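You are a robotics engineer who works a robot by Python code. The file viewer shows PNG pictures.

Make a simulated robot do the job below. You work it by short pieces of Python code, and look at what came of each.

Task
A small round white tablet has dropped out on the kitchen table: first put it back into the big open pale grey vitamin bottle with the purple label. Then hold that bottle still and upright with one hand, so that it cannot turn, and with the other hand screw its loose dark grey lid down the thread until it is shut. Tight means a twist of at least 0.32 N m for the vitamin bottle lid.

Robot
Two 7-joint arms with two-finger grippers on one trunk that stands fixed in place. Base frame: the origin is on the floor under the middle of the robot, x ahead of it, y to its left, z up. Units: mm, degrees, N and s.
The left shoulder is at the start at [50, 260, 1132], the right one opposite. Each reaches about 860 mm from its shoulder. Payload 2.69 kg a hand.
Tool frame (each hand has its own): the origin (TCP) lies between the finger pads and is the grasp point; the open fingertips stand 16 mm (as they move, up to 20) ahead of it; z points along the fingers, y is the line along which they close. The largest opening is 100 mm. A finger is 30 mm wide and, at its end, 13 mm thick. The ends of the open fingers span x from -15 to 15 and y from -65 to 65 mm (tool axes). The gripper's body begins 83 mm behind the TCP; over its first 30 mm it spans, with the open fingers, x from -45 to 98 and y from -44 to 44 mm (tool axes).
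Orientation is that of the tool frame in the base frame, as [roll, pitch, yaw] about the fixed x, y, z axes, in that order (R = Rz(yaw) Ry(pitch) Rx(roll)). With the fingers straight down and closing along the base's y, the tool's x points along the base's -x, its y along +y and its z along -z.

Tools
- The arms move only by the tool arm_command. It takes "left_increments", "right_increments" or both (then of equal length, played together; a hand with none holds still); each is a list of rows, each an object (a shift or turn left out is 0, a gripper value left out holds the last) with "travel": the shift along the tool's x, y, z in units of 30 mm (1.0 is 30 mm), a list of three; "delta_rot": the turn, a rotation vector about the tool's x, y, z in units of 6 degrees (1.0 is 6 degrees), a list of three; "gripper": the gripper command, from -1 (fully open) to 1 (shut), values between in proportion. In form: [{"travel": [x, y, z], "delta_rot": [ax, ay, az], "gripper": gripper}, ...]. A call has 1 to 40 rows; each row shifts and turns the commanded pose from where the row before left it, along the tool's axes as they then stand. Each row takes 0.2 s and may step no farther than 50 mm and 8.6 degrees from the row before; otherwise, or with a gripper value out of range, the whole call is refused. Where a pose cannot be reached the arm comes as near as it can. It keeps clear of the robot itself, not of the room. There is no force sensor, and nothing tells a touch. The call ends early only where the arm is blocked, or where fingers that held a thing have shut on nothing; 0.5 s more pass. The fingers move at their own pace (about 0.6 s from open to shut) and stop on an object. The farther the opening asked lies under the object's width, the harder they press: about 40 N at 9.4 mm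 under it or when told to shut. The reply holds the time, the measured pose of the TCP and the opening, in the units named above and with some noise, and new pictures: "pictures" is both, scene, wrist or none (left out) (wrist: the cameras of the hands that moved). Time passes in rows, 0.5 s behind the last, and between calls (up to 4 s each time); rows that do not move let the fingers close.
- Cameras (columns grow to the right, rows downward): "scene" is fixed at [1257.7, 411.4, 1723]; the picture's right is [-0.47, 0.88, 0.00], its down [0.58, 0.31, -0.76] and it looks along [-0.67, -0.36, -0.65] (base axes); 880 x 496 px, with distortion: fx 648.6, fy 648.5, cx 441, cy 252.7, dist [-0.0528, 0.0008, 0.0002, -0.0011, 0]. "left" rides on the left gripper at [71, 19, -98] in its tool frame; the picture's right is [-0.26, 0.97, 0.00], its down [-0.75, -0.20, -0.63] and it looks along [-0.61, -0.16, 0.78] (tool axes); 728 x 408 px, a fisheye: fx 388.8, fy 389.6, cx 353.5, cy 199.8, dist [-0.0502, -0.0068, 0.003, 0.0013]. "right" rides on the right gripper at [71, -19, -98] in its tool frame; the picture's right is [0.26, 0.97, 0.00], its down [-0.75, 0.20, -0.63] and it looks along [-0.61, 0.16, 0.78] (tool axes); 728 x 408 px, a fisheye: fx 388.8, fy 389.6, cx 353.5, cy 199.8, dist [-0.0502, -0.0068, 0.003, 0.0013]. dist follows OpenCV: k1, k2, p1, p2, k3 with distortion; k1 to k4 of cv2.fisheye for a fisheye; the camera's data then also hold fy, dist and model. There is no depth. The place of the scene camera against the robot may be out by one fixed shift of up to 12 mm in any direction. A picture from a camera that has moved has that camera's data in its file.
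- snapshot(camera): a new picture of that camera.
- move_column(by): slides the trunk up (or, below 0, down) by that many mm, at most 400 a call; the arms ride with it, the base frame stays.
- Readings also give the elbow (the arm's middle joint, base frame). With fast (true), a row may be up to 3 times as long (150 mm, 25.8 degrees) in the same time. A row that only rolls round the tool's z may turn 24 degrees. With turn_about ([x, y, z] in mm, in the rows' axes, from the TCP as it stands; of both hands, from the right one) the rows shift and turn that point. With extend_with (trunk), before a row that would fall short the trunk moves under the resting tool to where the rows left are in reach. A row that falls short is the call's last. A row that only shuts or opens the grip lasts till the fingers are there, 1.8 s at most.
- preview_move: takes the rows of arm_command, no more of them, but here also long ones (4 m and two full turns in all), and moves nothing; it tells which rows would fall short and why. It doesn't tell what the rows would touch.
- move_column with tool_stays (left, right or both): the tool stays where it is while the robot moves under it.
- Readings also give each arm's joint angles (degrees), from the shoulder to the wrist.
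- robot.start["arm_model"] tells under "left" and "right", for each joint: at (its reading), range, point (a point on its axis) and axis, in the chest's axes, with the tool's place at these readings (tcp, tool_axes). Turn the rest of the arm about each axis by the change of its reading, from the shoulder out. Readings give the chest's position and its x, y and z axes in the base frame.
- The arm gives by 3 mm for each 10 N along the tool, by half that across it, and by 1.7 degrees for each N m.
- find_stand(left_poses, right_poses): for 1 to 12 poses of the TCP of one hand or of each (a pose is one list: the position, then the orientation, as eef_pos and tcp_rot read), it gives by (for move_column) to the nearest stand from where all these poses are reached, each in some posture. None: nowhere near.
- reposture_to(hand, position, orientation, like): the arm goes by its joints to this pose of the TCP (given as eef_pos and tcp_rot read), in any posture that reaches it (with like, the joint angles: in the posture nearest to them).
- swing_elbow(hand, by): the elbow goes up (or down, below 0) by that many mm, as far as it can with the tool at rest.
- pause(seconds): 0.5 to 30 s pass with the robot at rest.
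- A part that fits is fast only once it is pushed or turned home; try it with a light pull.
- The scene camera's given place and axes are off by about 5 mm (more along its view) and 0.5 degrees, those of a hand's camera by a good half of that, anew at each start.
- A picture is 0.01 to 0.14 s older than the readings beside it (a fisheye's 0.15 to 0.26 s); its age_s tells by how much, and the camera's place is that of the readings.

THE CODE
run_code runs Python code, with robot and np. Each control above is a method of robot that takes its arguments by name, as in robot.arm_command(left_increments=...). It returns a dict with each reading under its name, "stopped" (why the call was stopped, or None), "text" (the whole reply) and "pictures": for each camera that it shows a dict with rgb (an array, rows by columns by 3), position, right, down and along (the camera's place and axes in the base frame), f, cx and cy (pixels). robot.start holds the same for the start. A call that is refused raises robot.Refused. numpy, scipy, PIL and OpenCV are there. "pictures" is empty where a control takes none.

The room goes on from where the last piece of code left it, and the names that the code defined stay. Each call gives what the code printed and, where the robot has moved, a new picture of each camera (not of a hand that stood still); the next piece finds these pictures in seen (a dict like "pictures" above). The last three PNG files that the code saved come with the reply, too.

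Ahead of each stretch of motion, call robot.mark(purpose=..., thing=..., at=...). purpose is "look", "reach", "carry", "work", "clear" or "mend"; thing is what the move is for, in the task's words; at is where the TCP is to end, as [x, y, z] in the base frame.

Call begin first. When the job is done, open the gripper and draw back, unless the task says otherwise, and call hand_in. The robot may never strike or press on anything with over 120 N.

Request:
begin()

```text
The code runs in /workdir/runs/start0.
time: 0.0
left_eef_pos: [523.9, 148.8, 1212.6]
left_tcp_rot: [179.9, 0.0, -180.0]
left_grip_width: 100.0
left_joint angles: [116.6, 21.4, -82.1, 67.1, 107.6, -115.2, 51.4]
left_elbow: [329.4, 360.3, 1275.2]
right_eef_pos: [431.0, -247.7, 1134.4]
right_tcp_rot: [180.0, 0.0, -180.0]
right_grip_width: 100.0
right_joint angles: [104.8, 47.6, -72.0, 103.3, -72.1, 115.2, -118.7]
right_elbow: [279.8, -492.4, 1196.9]
trunk travel left (down, up): [-190.0, 133.0]
chest position: [-1.3, -0.3, 1131.2]
chest axes: [[1.0, 0.0, 0.0], [0.0, 1.0, 0.0], [0.0, 0.0, 1.0]]
at 0 s; pictures: scene, right, left
```

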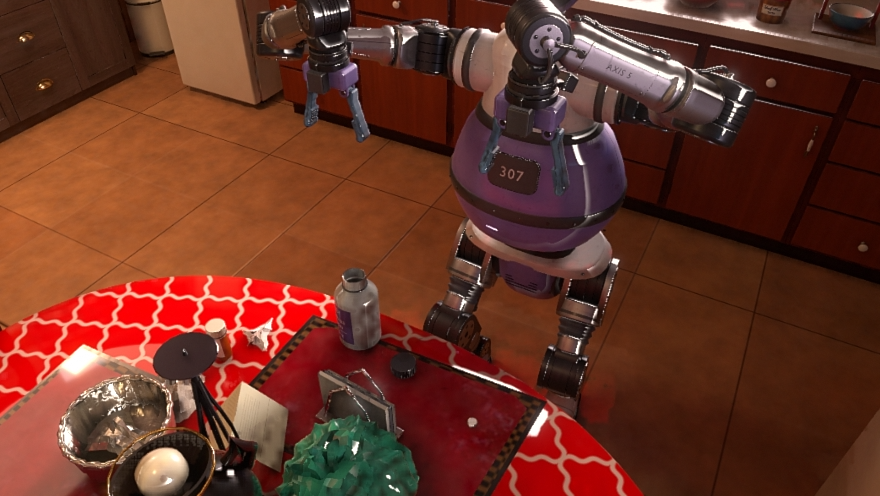

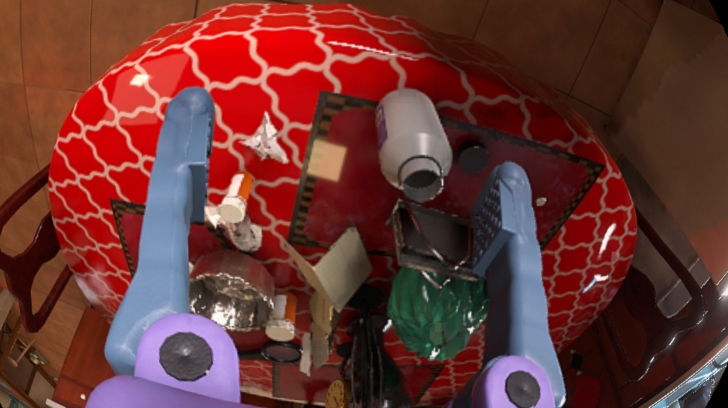

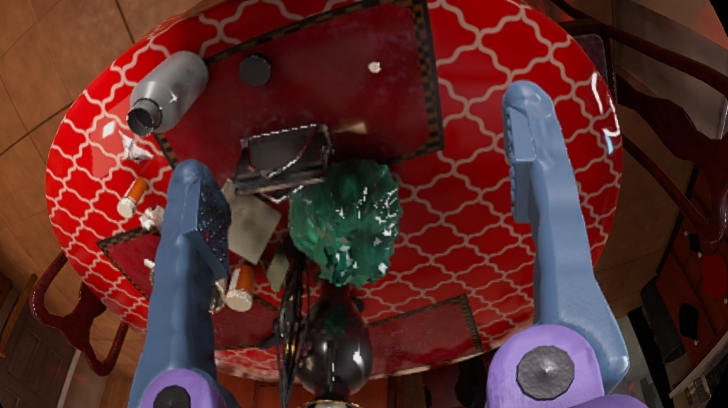

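```python
import cv2, json
from PIL import Image
S=robot.start
print(S.keys())
for k,v in S['pictures'].items():
    print(k,{a:b for a,b in v.items() if a!='rgb'})
print(S['arm_model'])
def crop(pic,box,sc,name):
    im=Image.fromarray(pic['rgb']).crop(box)
    im=im.resize((int(im.width*sc),int(im.height*sc)),Image.BICUBIC); im.save(name)
P0=S['pictures']
crop(P0['scene'],(300,250,560,470),5,'a.png')
crop(P0['left'],(100,20,420,220),4,'b.png')
crop(P0['right'],(330,70,590,270),5,'c.png')
```

```text
dict_keys(['stopped', 'text', 'time', 'left_eef_pos', 'left_tcp_rot', 'left_grip_width', 'left_joint angles', 'left_elbow', 'right_eef_pos', 'right_tcp_rot', 'right_grip_width', 'right_joint angles', 'right_elbow', 'trunk travel left (down, up)', 'chest position', 'chest axes', 'pictures', 'arm_model'])
scene {'position': array([1257.7,  411.4, 1723. ]), 'right': array([-0.4707,  0.8823,  0.    ]), 'down': array([ 0.577 ,  0.3078, -0.7565]), 'along': array([-0.6675, -0.3561, -0.654 ]), 'f': 648.6, 'cx': 441.0, 'cy': 252.7, 'fy': 648.5, 'dist': array([-0.0528,  0.0008,  0.0002, -0.0011,  0.    ]), 'model': 'radial', 'age_s': 0.045}
right {'position': array([ 361.7, -266.3, 1231.7]), 'right': array([-2.592e-01,  9.658e-01, -4.000e-04]), 'down': array([0.7501, 0.2015, 0.6299]), 'along': array([ 0.6084,  0.163 , -0.7767]), 'f': 388.8, 'cx': 353.5, 'cy': 199.8, 'fy': 389.6, 'dist': array([-0.0502, -0.0068,  0.003 ,  0.0013]), 'model': 'fisheye', 'age_s': 0.214}
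left {'position': array([ 454. ,  167.6, 1310. ]), 'right': array([0.2592, 0.9658, 0.0013]), 'down': array([ 0.7492, -0.2019,  0.6308]), 'along': array([ 0.6095, -0.1626, -0.7759]), 'f': 388.8, 'cx': 353.5, 'cy': 199.8, 'fy': 389.6, 'dist': array([-0.0502, -0.0068,  0.003 ,  0.0013]), 'model': 'fisheye', 'age_s': 0.157}
{'left': {'at': [116.64, 21.44, -82.08, 67.14, 107.61, -115.17, 51.43], 'range': [[-66.0, 170.0], [-23.0, 147.0], [-147.0, 147.0], [2.0, 144.0], [-164.0, 164.0], [-115.0, 115.0], [-172.0, 172.0]], 'point': [[50.0, 191.4, 0.0], [50.0, 260.0, 0.0], [132.4, 296.2, 41.3], [329.8, 362.2, 143.4], [400.9, 303.6, 192.5], [523.7, 149.6, 285.0], [523.7, 149.6, 230.0]], 'axis': [[0.0, -1.0, 0.0], [-0.4484, 0.0, 0.8938], [-0.832, -0.3655, -0.4174], [0.4891, -0.1283, -0.8627], [-0.5644, 0.7076, -0.4252], [-0.7818, -0.6235, 0.0001], [0.0002, 0.0, 1.0]], 'slides': [False, False, False, False, False, False, False], 'tcp': [523.7, 149.6, 80.0], 'tool_axes': [[-1.0, -0.0001, 0.0002], [-0.0001, 1.0, 0.0], [-0.0002, 0.0, -1.0]]}, 'right': {'at': [104.82, 47.62, -72.04, 103.33, -72.13, 115.16, -118.67], 'range': [[-66.0, 170.0], [-23.0, 147.0], [-147.0, 147.0], [2.0, 144.0], [-164.0, 164.0], [-115.0, 115.0], [-172.0, 172.0]], 'point': [[50.0, -191.4, 0.0], [50.0, -260.0, 0.0], [114.5, -333.1, 17.1], [277.0, -491.0, 66.4], [336.9, -421.1, 115.5], [431.4, -248.2, 208.1], [431.4, -248.2, 153.1]], 'axis': [[0.0, -1.0, 0.0], [0.2558, 0.0, -0.9667], [0.6516, -0.7387, 0.1724], [-0.4635, -0.2078, 0.8614], [0.4341, 0.7942, 0.4252], [-0.8774, 0.4797, -0.0002], [0.0002, -0.0001, -1.0]], 'slides': [False, False, False, False, False, False, False], 'tcp': [431.4, -248.3, 3.1], 'tool_axes': [[-1.0, -0.0002, -0.0002], [-0.0002, 1.0, -0.0001], [0.0002, -0.0001, -1.0]]}}
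at 0 s; pictures: a.png, b.png, c.png
```

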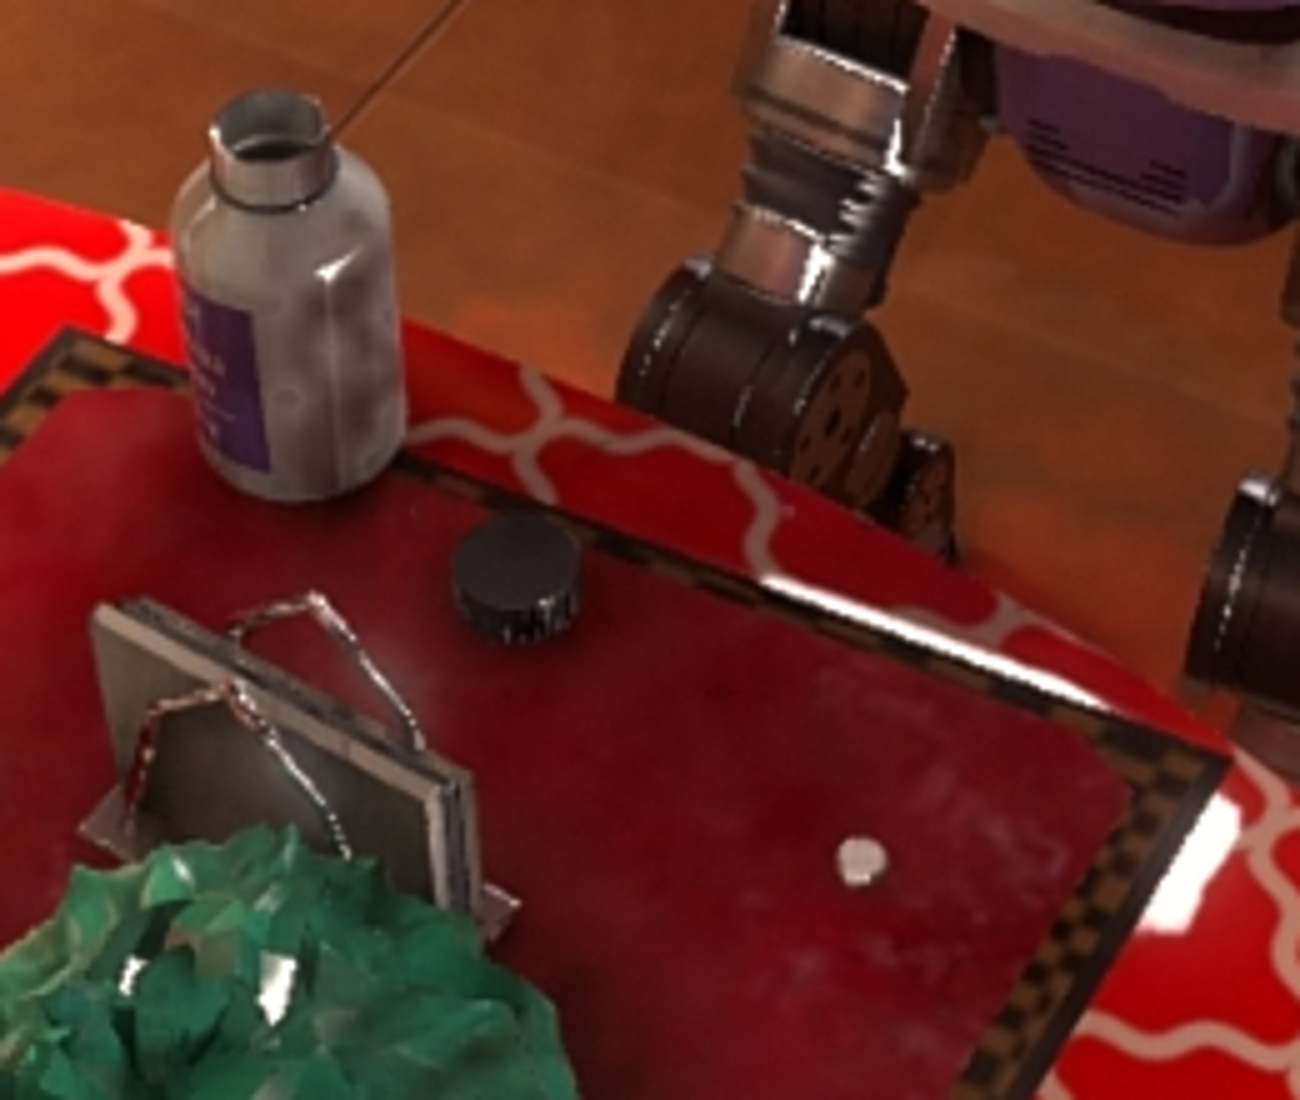

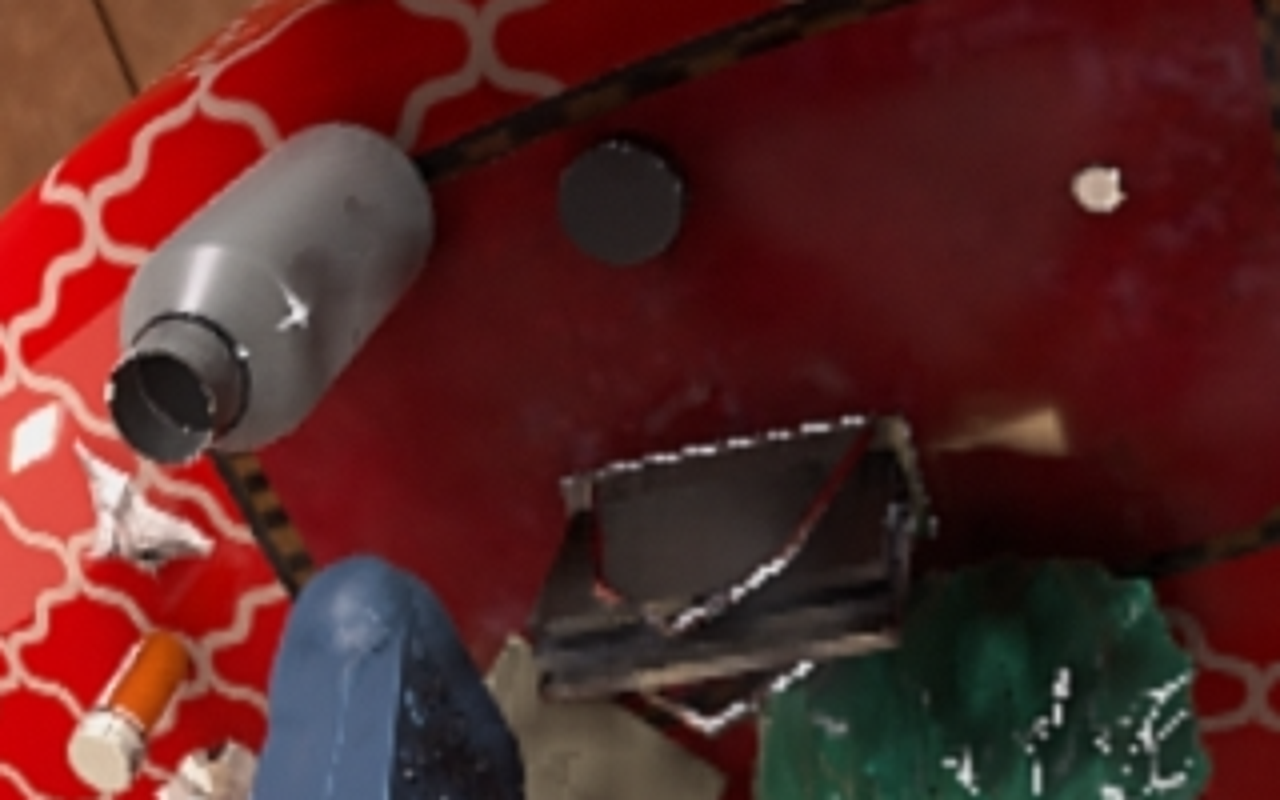

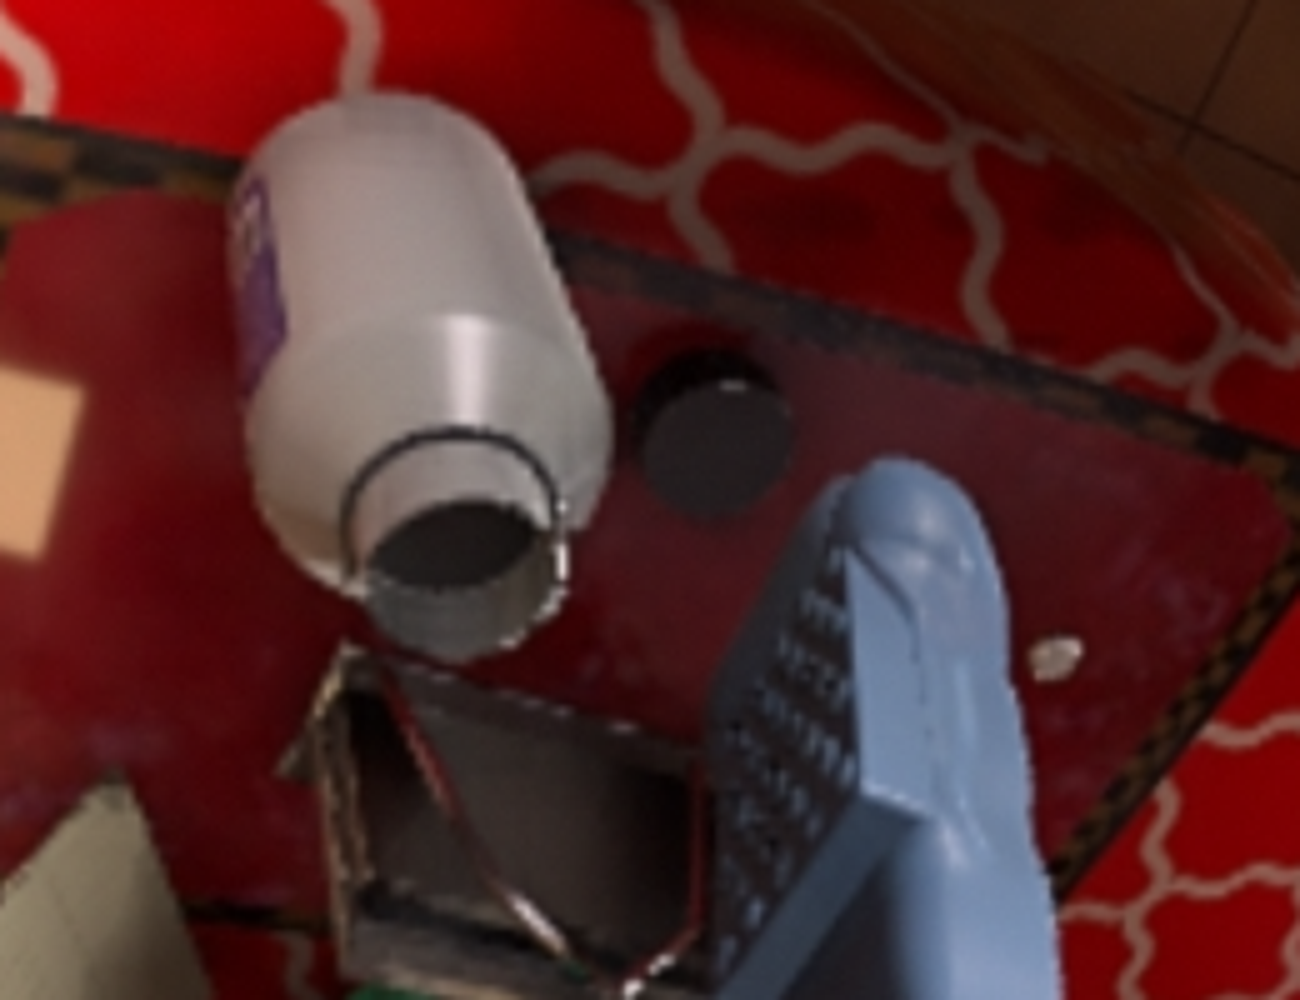

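```python
from scipy.spatial.transform import Rotation as Rot, Slerp
from scipy.optimize import least_squares
def KD(p): return np.array([[p['f'],0,p['cx']],[0,p['fy'],p['cy']],[0,0,1.]]),np.array(p['dist'],float)
def Rc(p): return np.array([p['right'],p['down'],p['along']],float)
def ray(p,uv):
    K,D=KD(p); pt=np.array(uv,float).reshape(-1,1,2)
    n=(cv2.fisheye.undistortPoints(pt,K,D) if p['model']=='fisheye' else cv2.undistortPoints(pt,K,D)).reshape(2)
    d=Rc(p).T@np.array([n[0],n[1],1]); return np.array(p['position'],float),d/np.linalg.norm(d)
def proj(p,X):
    X=np.atleast_2d(np.array(X,float)); K,D=KD(p); c=(X-p['position'])@Rc(p).T
    if p['model']=='fisheye':
        r=np.hypot(c[:,0],c[:,1])+1e-12; th=np.arctan2(r,c[:,2]); td=th*(1+D[0]*th**2+D[1]*th**4+D[2]*th**6+D[3]*th**8)
        return np.c_[K[0,0]*td*c[:,0]/r+K[0,2],K[1,1]*td*c[:,1]/r+K[1,2]]
    return cv2.projectPoints(c.reshape(-1,1,3),np.zeros(3),np.zeros(3),K,D)[0].reshape(-1,2)
def tri(obs):
    A=np.zeros((3,3));b=np.zeros(3);rs=[ray(p,uv) for p,uv in obs]
    for o,d in rs:
        M=np.eye(3)-np.outer(d,d);A+=M;b+=M@o
    X=np.linalg.solve(A,b)
    return X,[round(float(np.linalg.norm(np.cross(X-o,d))),1) for o,d in rs]
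def onz(p,uv,z):
    o,d=ray(p,uv); return o+d*(z-o[2])/d[2]
np.set_printoptions(precision=2,suppress=True,linewidth=150)
def cs(x0,y0,sc): return lambda u,v:(x0+u/sc-0.5,y0+v/sc-0.5)
s=cs(300,250,5);l=cs(100,20,4);r=cs(330,70,5)
pts={'tab':(s(862,859),l(1097,189),r(1056,658)),
'lid':(s(516,561),l(621,204),r(717,451)),
'mouth':(s(270,127),l(161,405),r(464,580)),
}
for k,(a,b,c) in pts.items():
    print(k,tri([(P0['scene'],a),(P0['left'],b),(P0['right'],c)]),tri([(P0['left'],b),(P0['right'],c)]),tri([(P0['left'],b),(P0['scene'],a)]))
```

```text
tab (array([649.08, 146.59, 760.3 ]), [1.5, 0.4, 1.8]) (array([650.47, 146.73, 758.22]), [0.7, 0.7]) (array([648.48, 147.35, 761.46]), [0.3, 0.3])
lid (array([600.33, -21.82, 775.31]), [1.1, 1.1, 2.0]) (array([600.89, -22.3 , 774.66]), [1.5, 1.5]) (array([599.29, -21.39, 774.87]), [0.2, 0.2])
mouth (array([ 567.65, -138.6 ,  920.98]), [1.6, 1.5, 1.2]) (array([ 567.07, -139.23,  922.43]), [0.9, 0.9]) (array([ 566.8 , -139.07,  919.81]), [1.3, 1.3])
at 0 s; pictures: none, as the robot has not moved
```

```python
def circ(c,rad,n=72):
    t=np.linspace(0,2*np.pi,n); return np.c_[c[0]+rad*np.cos(t),c[1]+rad*np.sin(t),np.full(n,c[2])]
def overlay(p,box,sc,name,curves=(),points=(),gain=1.0):
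    im=Image.fromarray(p['rgb']).crop(box); im=np.array(im.resize((int(im.width*sc),int(im.height*sc)),Image.BICUBIC))
    if gain!=1: im=(255*(im/255.)**(1/gain)).astype(np.uint8)
    im=np.ascontiguousarray(im)
    cols=[(0,255,0),(0,255,255),(255,255,0),(255,0,255),(255,255,255),(255,128,0)]
    for i,c in enumerate(curves):
        uv=(proj(p,c)+0.5-np.array(box[:2]))*sc
        for q in uv: cv2.circle(im,(int(q[0]),int(q[1])),1,cols[i%6],-1)
    for i,c in enumerate(points):
        q=((proj(p,c)+0.5-np.array(box[:2]))*sc)[0]
        cv2.drawMarker(im,(int(q[0]),int(q[1])),cols[i%6],cv2.MARKER_CROSS,14,1)
    Image.fromarray(im).save(name); return im
B=np.array([567.5,-138.8])
cv=[circ([*B,921],19),circ([*B,756],35),circ([*B,868],35),circ([600.3,-22,775],21.5),circ([600.3,-22,756],21.5),circ([649,147,761],7.5)]
overlay(P0['scene'],(300,250,560,470),5,'a.png',cv,gain=1.3)
overlay(P0['left'],(100,20,420,220),4,'b.png',cv,gain=1.3)
overlay(P0['right'],(330,70,590,270),5,'c.png',cv,gain=1.3);
print('mat corner near-left',tri([(P0['scene'],s(1232,760)),(P0['right'],(604,166))]))
print('mat corner near-right',tri([(P0['scene'],s(68,325)),(P0['right'],(320,91))]))
print('holder apex near',tri([(P0['scene'],s(314,598)),(P0['left'],l(672,628)),(P0['right'],r(630,995))]))
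print('holder apex far',tri([(P0['scene'],s(228,688)),(P0['left'],l(708,725))]))
print('holder base corner',tri([(P0['scene'],s(518,903)),(P0['left'],l(900,420))]))
```

```text
mat corner near-left (array([545.98, 243.68, 753.75]), [3.4, 3.4])
mat corner near-right (array([ 566.79, -256.25,  756.51]), [0.9, 0.9])
holder apex near (array([718.14, -23.21, 883.34]), [1.3, 1.9, 1.3])
holder apex far (array([762.3 , -28.28, 882.33]), [1.3, 1.3])
holder base corner (array([721.99,  50.16, 764.22]), [1.5, 1.5])
at 0 s; pictures: a.png, b.png, c.png
```

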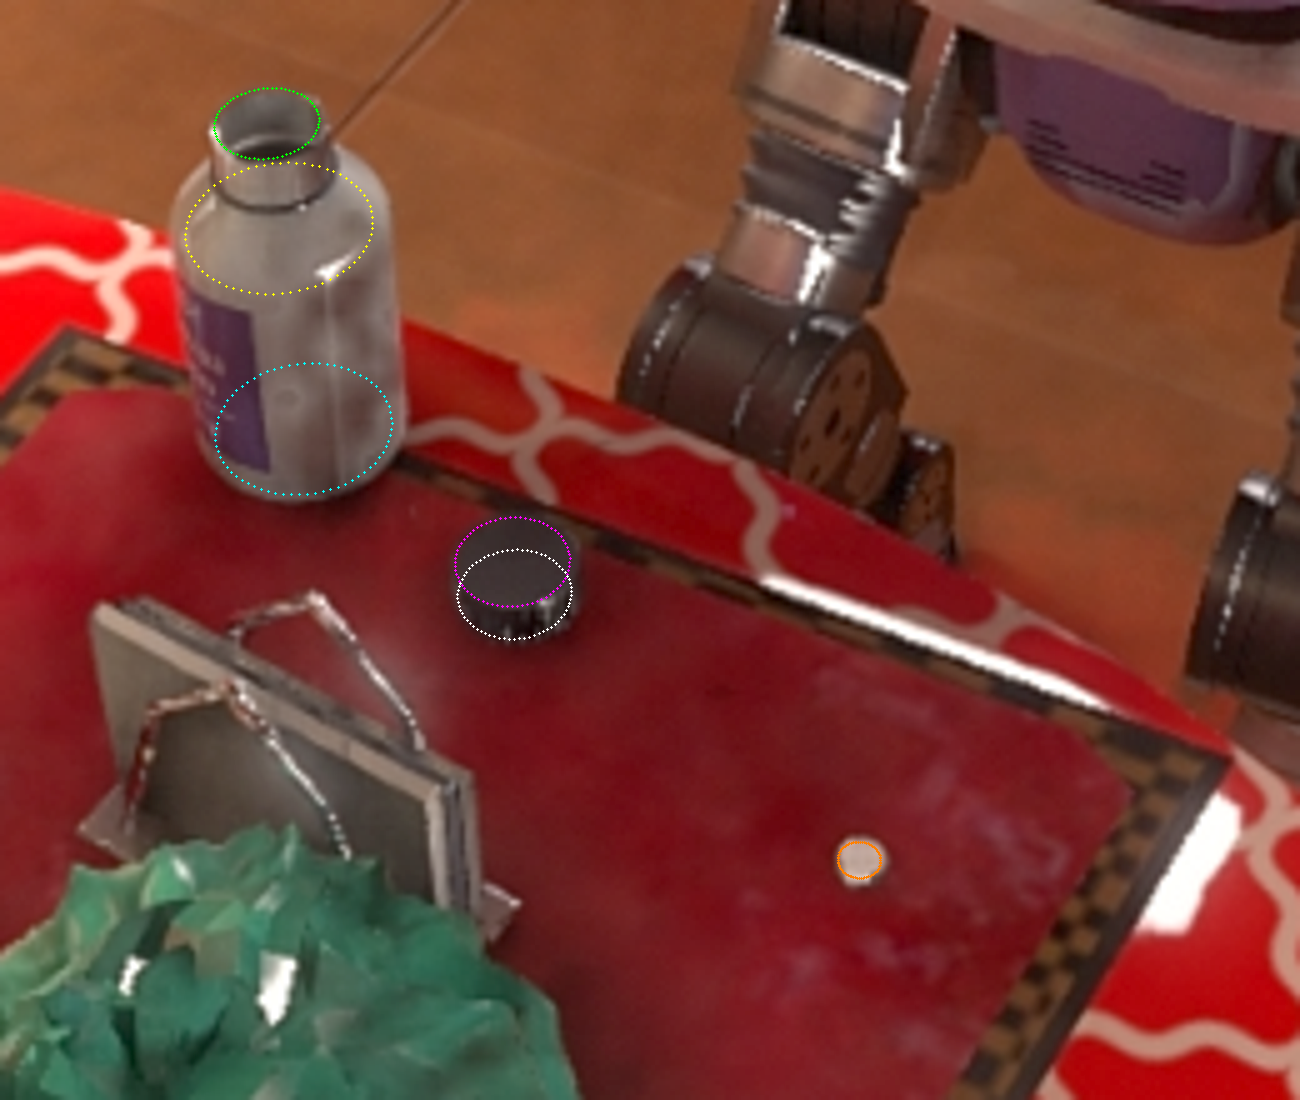

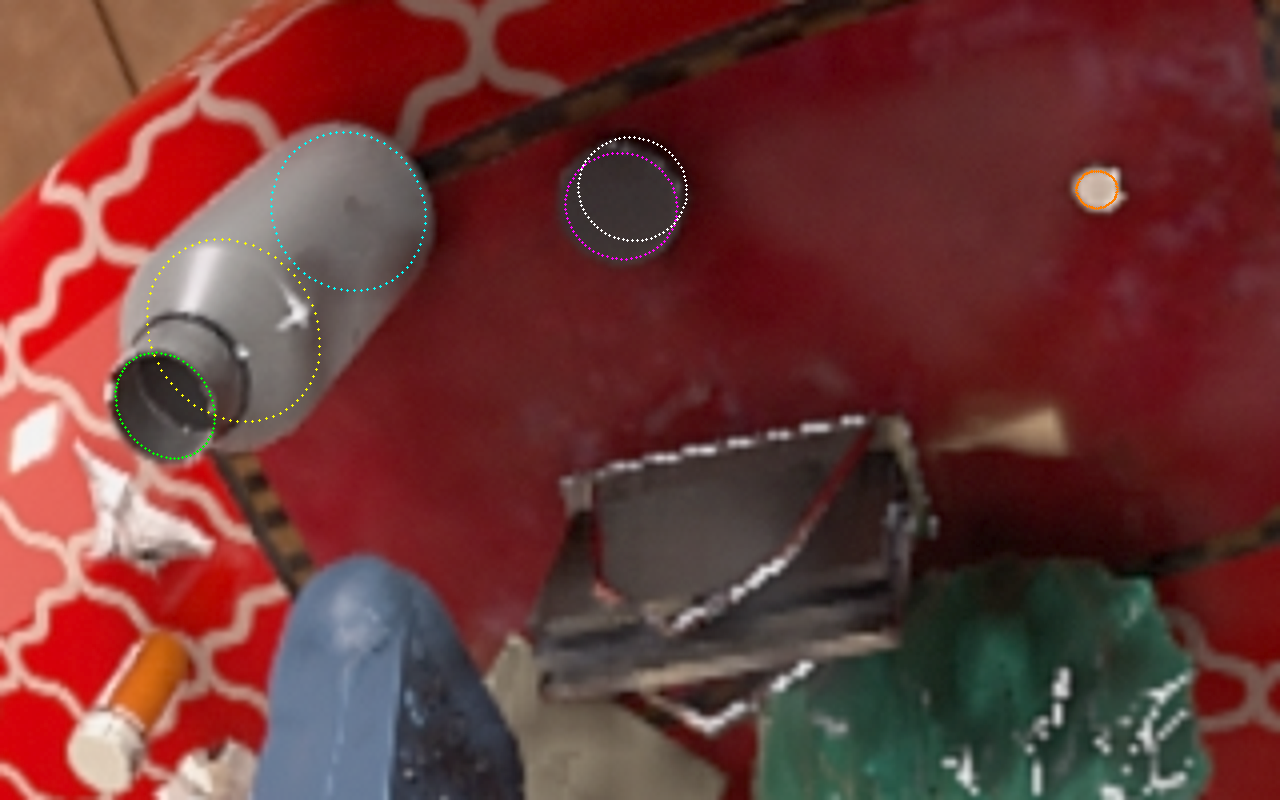

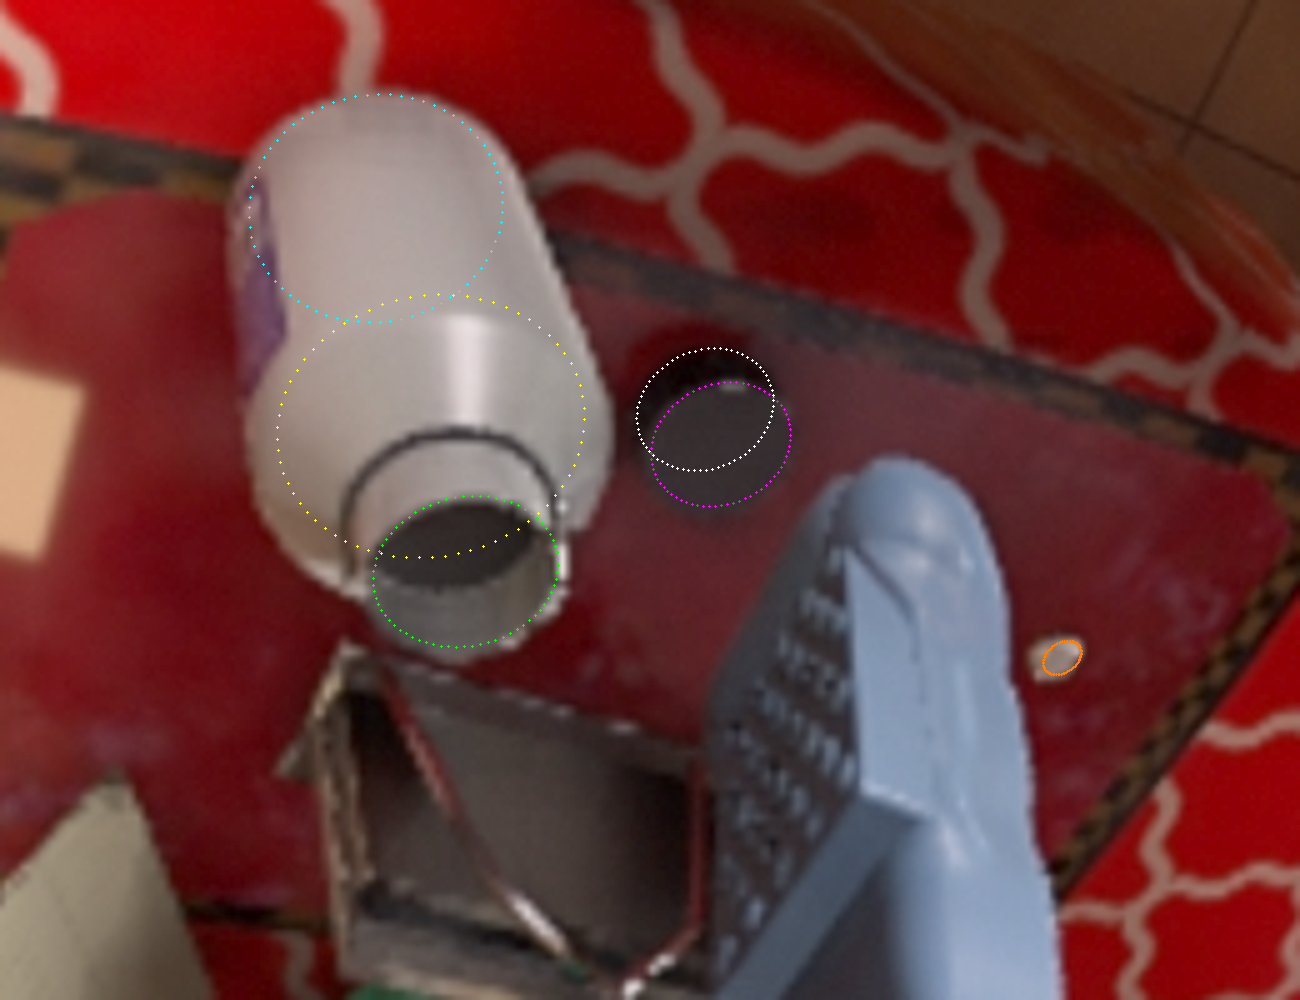

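```python
overlay(P0['scene'],(250,0,420,160),7,'a.png',gain=1.5)
overlay(P0['scene'],(450,30,620,210),7,'b.png',gain=1.5)
overlay(P0['right'],(0,0,728,408),2,'c.png',gain=1.2);
```

```text
at 0 s; pictures: a.png, b.png, c.png
```

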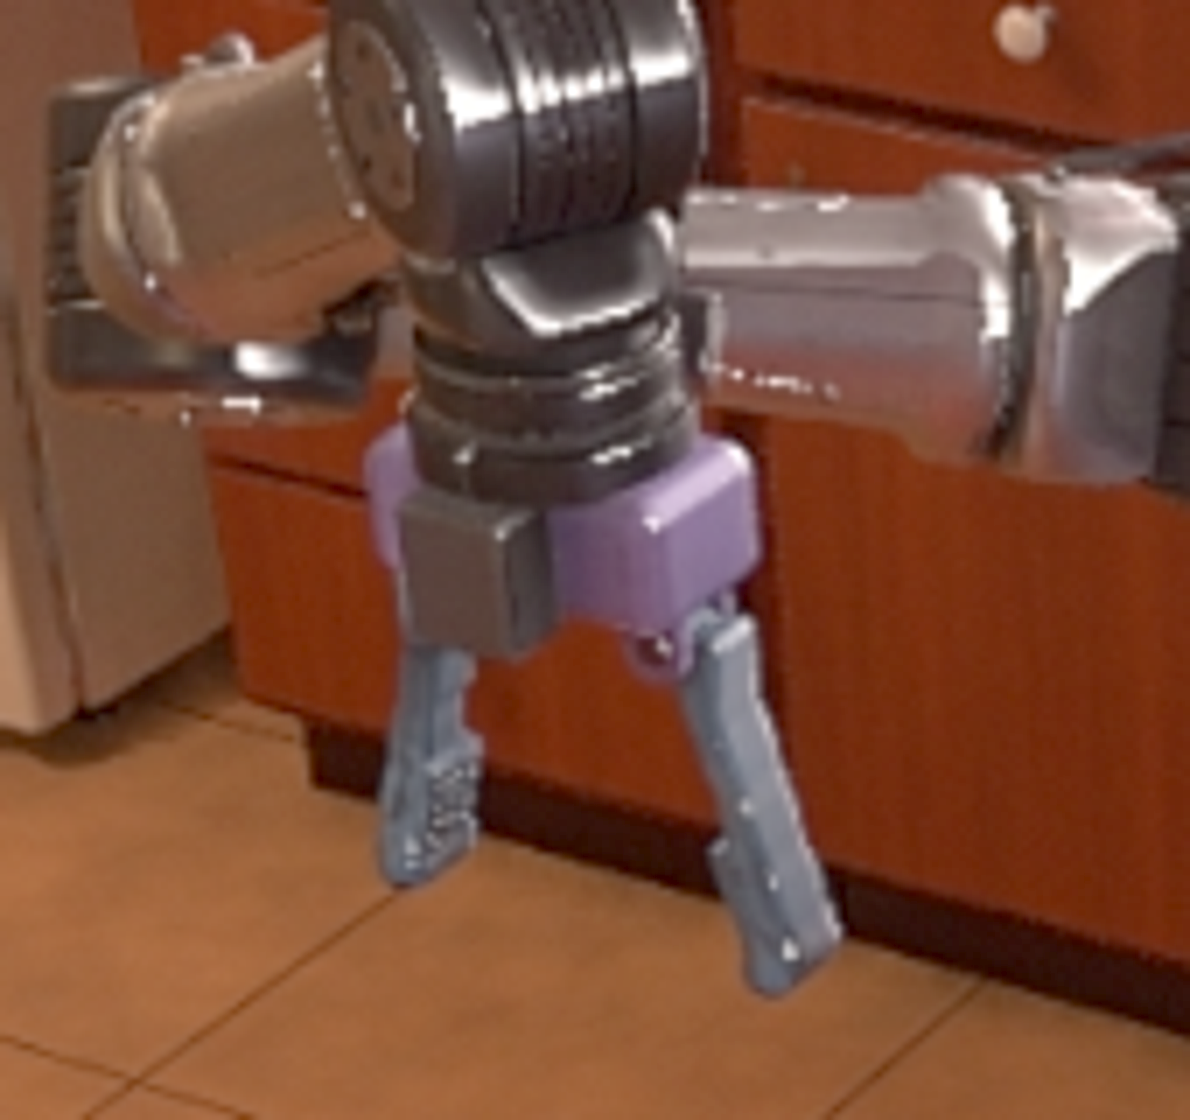

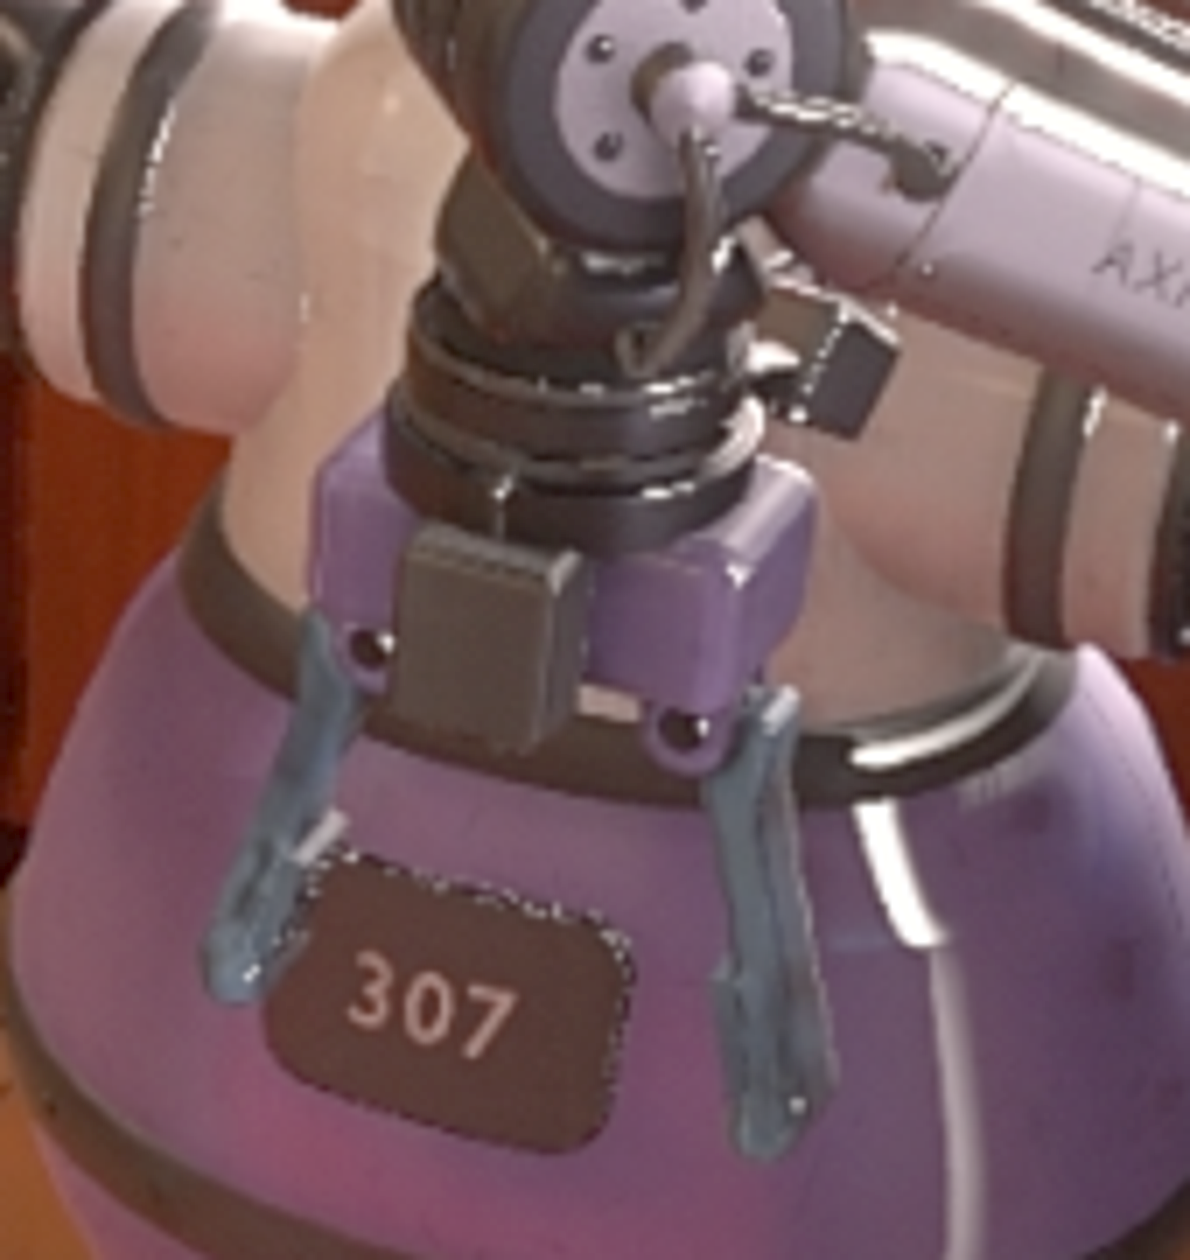

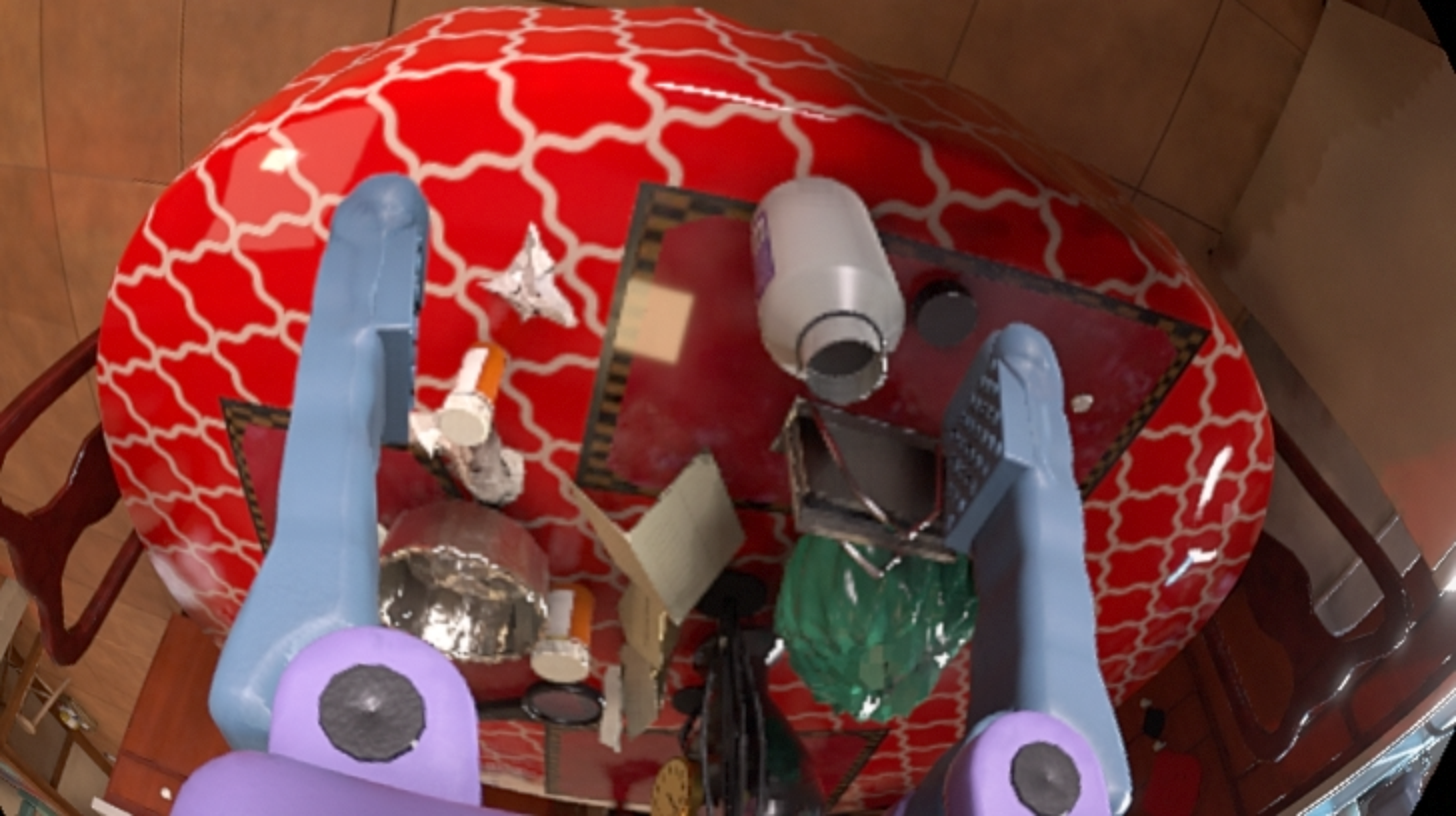

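```python
def pose(R,h): return np.array(R[h+'_eef_pos'],float),Rot.from_euler('xyz',R[h+'_tcp_rot'],degrees=True)
def toolcam(p,R,h):
    t,r_=pose(R,h); M=r_.as_matrix(); q=dict(p)
    q['position']=M.T@(p['position']-t)
    for k in('right','down','along'): q[k]=M.T@p[k]
    return q
TC={h:toolcam(P0[h],S,h) for h in('left','right')}
for h in TC: print(h,[TC[h][k] for k in('position','right','down','along')])
def onx(p,uv,x):
    o,d=ray(p,uv); return o+d*(x-o[0])/d[0]
c2=cs(0,0,2)
for n,uv,x in [('padL rear',(411,326),15),('padL rear base',(375,325),15),('padL tip',(418,222),15),('pivotL',(372,711),20),('pivotR',(1045,778),20),('padR rear',(1004,456),15),('padR rear far',(946,541),-15),('padR tip',(998,358),15),('padR tip far',(944,420),-15),('tipR',(1018,324),10),('tipL',(388,174),10)]:
    print(n,onx(TC['right'],c2(*uv),x))
overlay(P0['right'],(440,140,580,310),7,'a.png',gain=1.3)
overlay(P0['left'],(130,140,270,310),7,'b.png',gain=1.6)
overlay(P0['left'],(470,70,610,240),7,'c.png',gain=1.3);
```

```text
left [array([ 69.9 ,  18.97, -97.37]), array([-0.26,  0.97,  0.  ]), array([-0.75, -0.2 , -0.63]), array([-0.61, -0.16,  0.78])]
right [array([ 69.3, -18.6, -97.3]), array([0.26, 0.97, 0.  ]), array([-0.75,  0.2 , -0.63]), array([-0.61,  0.16,  0.78])]
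padL rear [ 15.   -39.92 -25.67]
padL rear base [ 15.   -44.15 -26.88]
padL tip [ 15.   -47.09  -1.2 ]
pivotL [ 20.   -28.98 -75.27]
pivotR [ 20.    23.93 -75.2 ]
padR rear [ 15.    36.53 -26.62]
padR rear far [-15.    46.11 -14.22]
padR tip [15.   43.93 -1.84]
padR tip far [-15.    54.29  20.09]
tipR [10.   59.86 22.09]
tipL [ 10.   -60.73  22.69]
at 0 s; pictures: a.png, b.png, c.png
```

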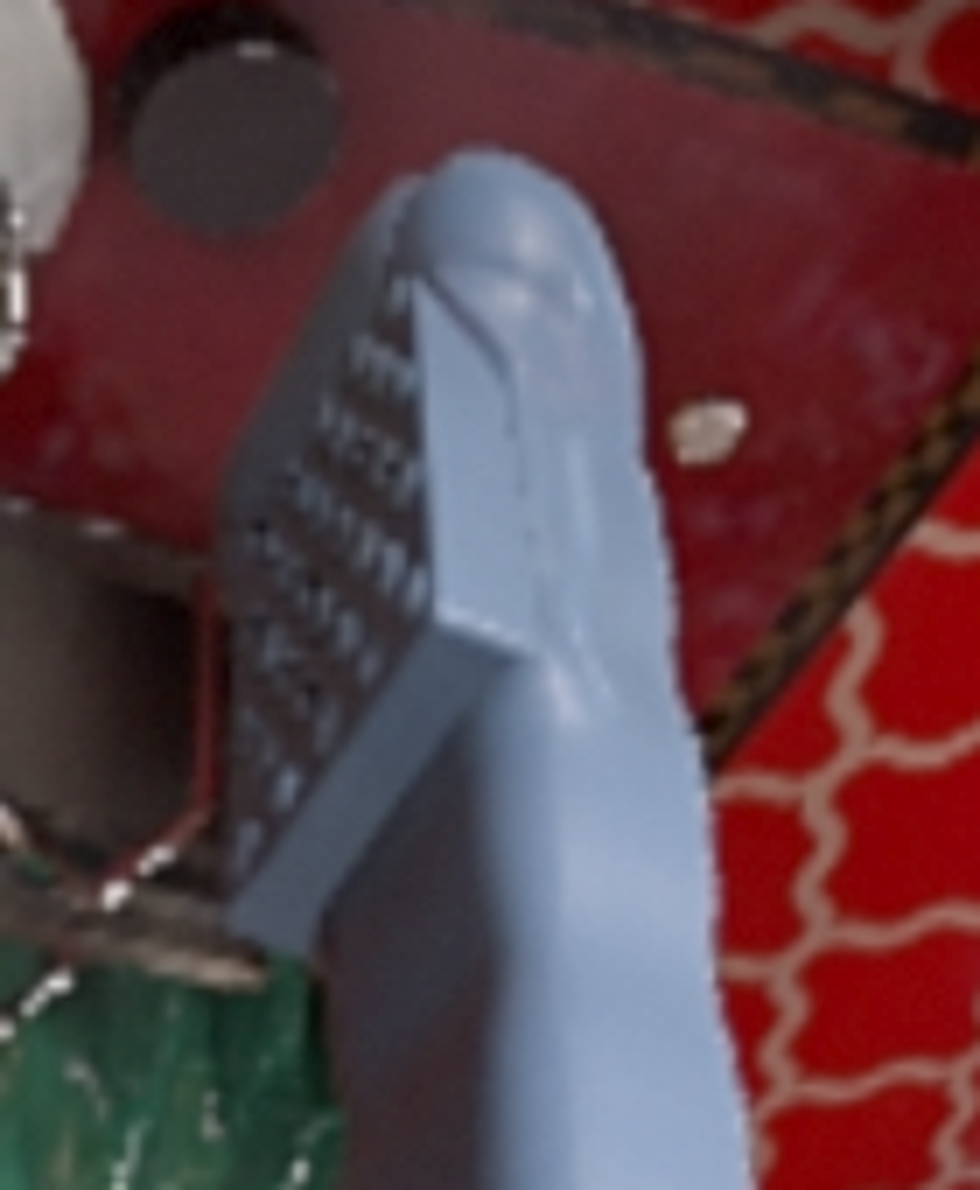

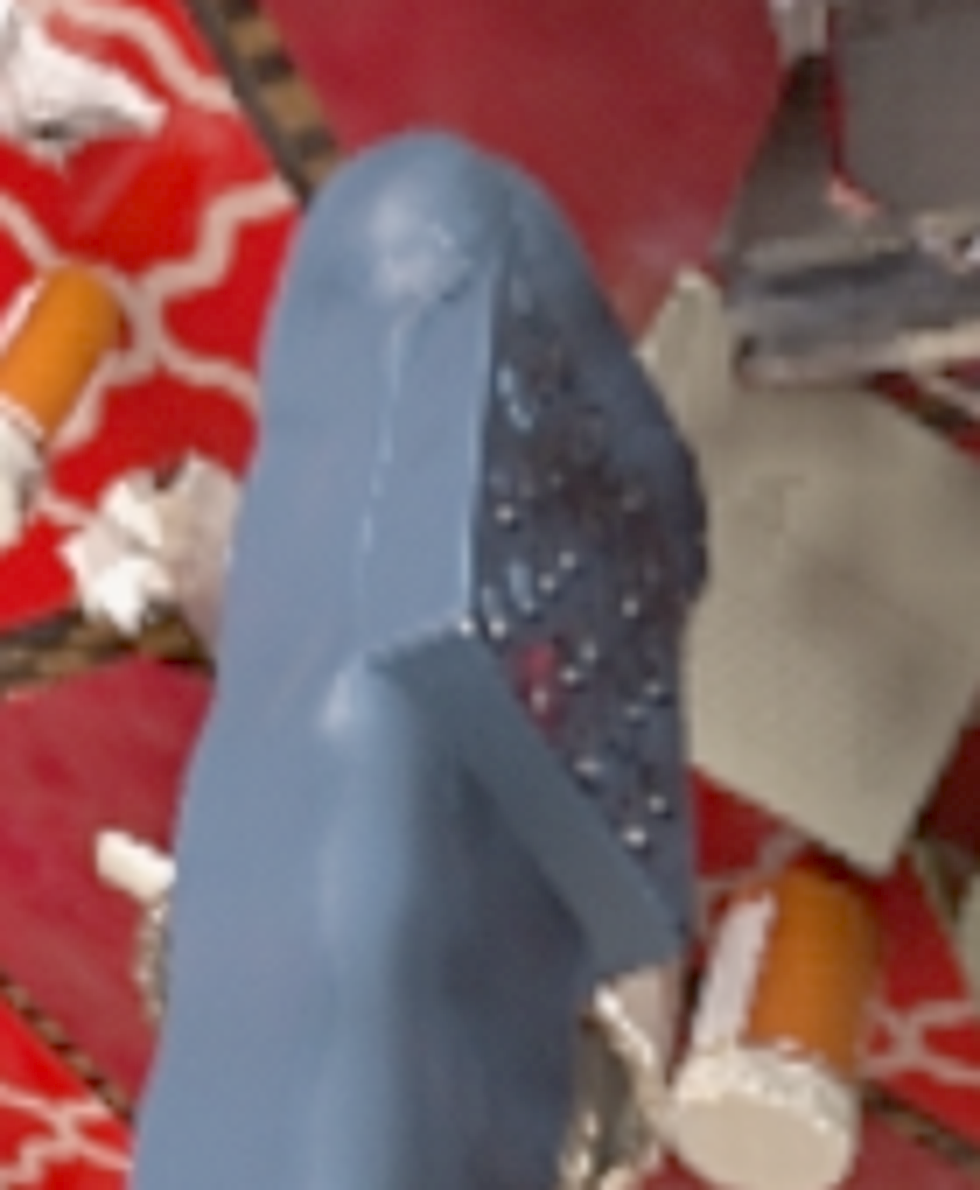

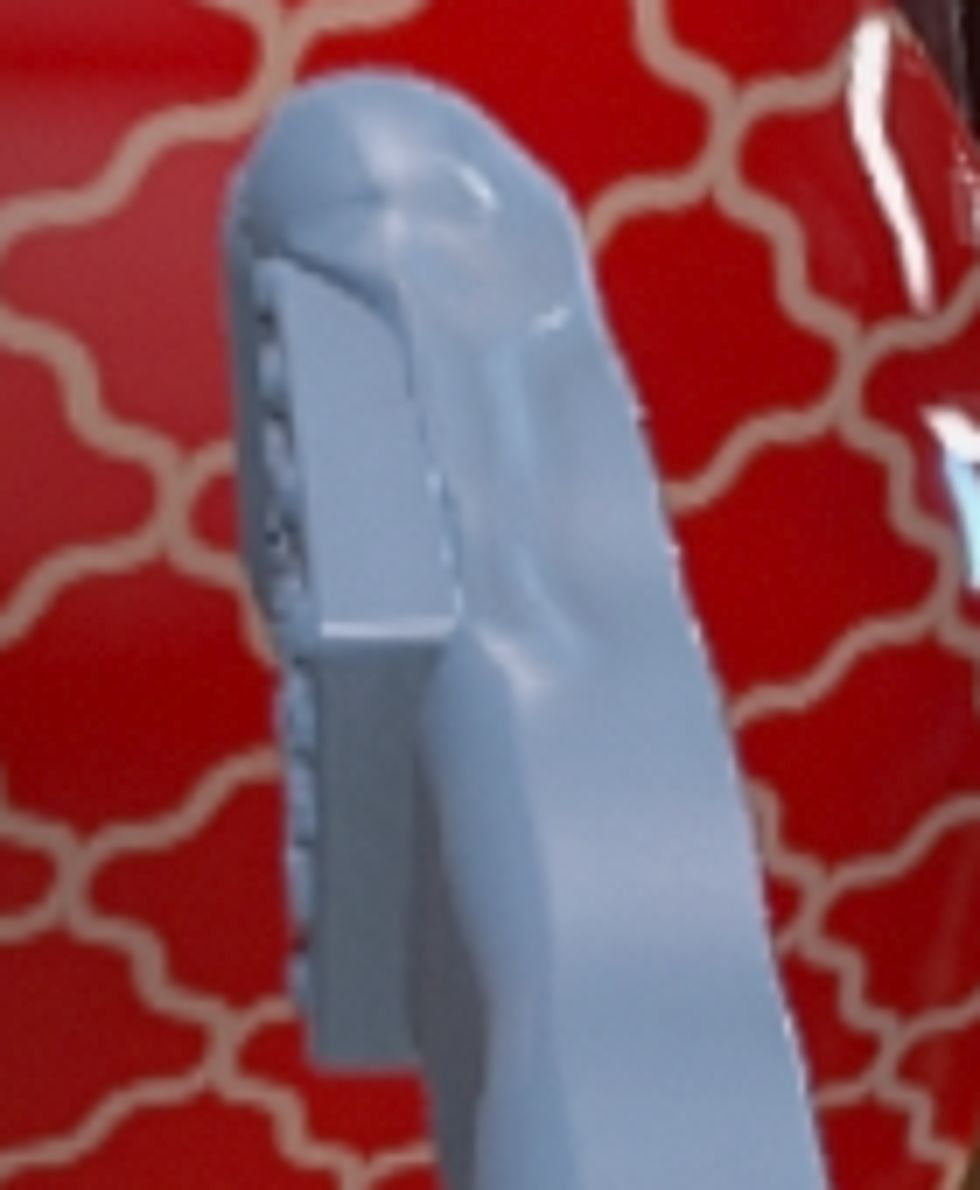

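```python
for i in range(3):
    q=robot.snapshot(camera='left'); print(q.keys(), q['text'], q['pictures']['left']['position'],q['pictures']['left']['along']*100)
print('table edge',[onz(P0['scene'],uv,755) for uv in [(200,276),(300,287),(381,314),(440,338),(500,368)]])
print('plant',tri([(P0['left'],(345,225)),(P0['right'],(438,305))]), 'near edge',onz(P0['left'],(365,160),850),onz(P0['scene'],(360,417),900))
print('paper',onz(P0['scene'],(260,338),765),'pill bottle',onz(P0['scene'],(222,354),755))
def RD(yaw=0,tilt=0):
    # yaw: azimuth of the hand (0 = camera toward the robot); tilt: fingers lean away from straight down toward that azimuth
    return Rot.from_euler('z',yaw,degrees=True)*Rot.from_euler('y',-tilt,degrees=True)*Rot.from_euler('xyz',[180,0,180],degrees=True)
print(RD(0,90).as_matrix())
CMD={'left':[np.array([523.7,149.3,1212.2]),RD()],'right':[np.array([431.2,-248.0,1134.7]),RD()]}
GR={'left':100.,'right':100.}
def g(w): return float(np.clip(1-w/50,-1,1))
def rows_from(h,poses,ws=None):
    p,r_=CMD[h]; out=[]
    for i,(q,rq) in enumerate(poses):
        d={'travel':(r_.inv().apply(np.array(q)-p)/30).tolist(),'delta_rot':(np.degrees((r_.inv()*rq).as_rotvec())/6).tolist()}
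        if ws is not None and ws[i] is not None: d['gripper']=g(ws[i])
        out.append(d); p,r_=np.array(q,float),rq
    return out
q=robot.preview_move(left_increments=rows_from('left',[([649,147,850],RD(-15)),([649,147,772],RD(-15)),([630,100,930],RD(-20,5)),([567.5,-139,960],RD(-35,12)),([567.5,-139,945],RD(-35,12)),([470,-70,980],RD(-30,45)),([410,-48,825],RD(-30,90)),([567.5,-139,825],RD(-30,90))]))
print(q)
q=robot.preview_move(right_increments=rows_from('right',[([600,-22,980],RD(0)),([600,-22,775],RD(0)),([600,-22,960],RD(0)),([567.5,-139,960],RD(0)),([567.5,-139,920],RD(0))]+[([567.5,-139,920],RD(-a)) for a in range(30,361,30)]))
print(q)
```

```text
dict_keys(['stopped', 'text', 'taken', 'pictures']) taken [ 454.   167.6 1310. ] [ 60.95 -16.26 -77.59]
dict_keys(['stopped', 'text', 'taken', 'pictures']) taken [ 454.   167.6 1310. ] [ 60.95 -16.26 -77.59]
dict_keys(['stopped', 'text', 'taken', 'pictures']) taken [ 454.   167.6 1310. ] [ 60.95 -16.26 -77.59]
table edge [array([ 589.02, -547.38,  755.  ]), array([ 512.41, -330.48,  755.  ]), array([ 498.09, -133.79,  755.  ]), array([498.77,   4.3 , 755.  ]), array([512.04, 140.47, 755.  ])]
plant (array([887.47,  36.87, 820.04]), [1.1, 1.1]) near edge [749.69 105.66 850.  ] [808.67  33.78 900.  ]
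paper [ 673.96 -303.55  765.  ] pill bottle [ 735.61 -349.36  755.  ]
[[-0. -0.  1.]
 [ 0.  1.  0.]
 [-1.  0. -0.]]
{'stopped': None, 'text': 'every row is in reach', 'every row is in reach': '', 'pictures': {}}
{'stopped': None, 'text': 'right hand would fall short: row 16, 17 (row 16: joint 3, 7 at its end (1 is at the shoulder); short by 1.0 mm and 14.0 degrees; another posture of the arm reaches the last pose; with extend_with the robot looks for a place from which the rows are in reach)', 'right hand would fall short': 'row 16, 17 (row 16: joint 3, 7 at its end (1 is at the shoulder); short by 1.0 mm and 14.0 degrees; another posture of the arm reaches the last pose; with extend_with the robot looks for a place from which the rows are in reach)', 'pictures': {}}
at 0 s; pictures: scene
```

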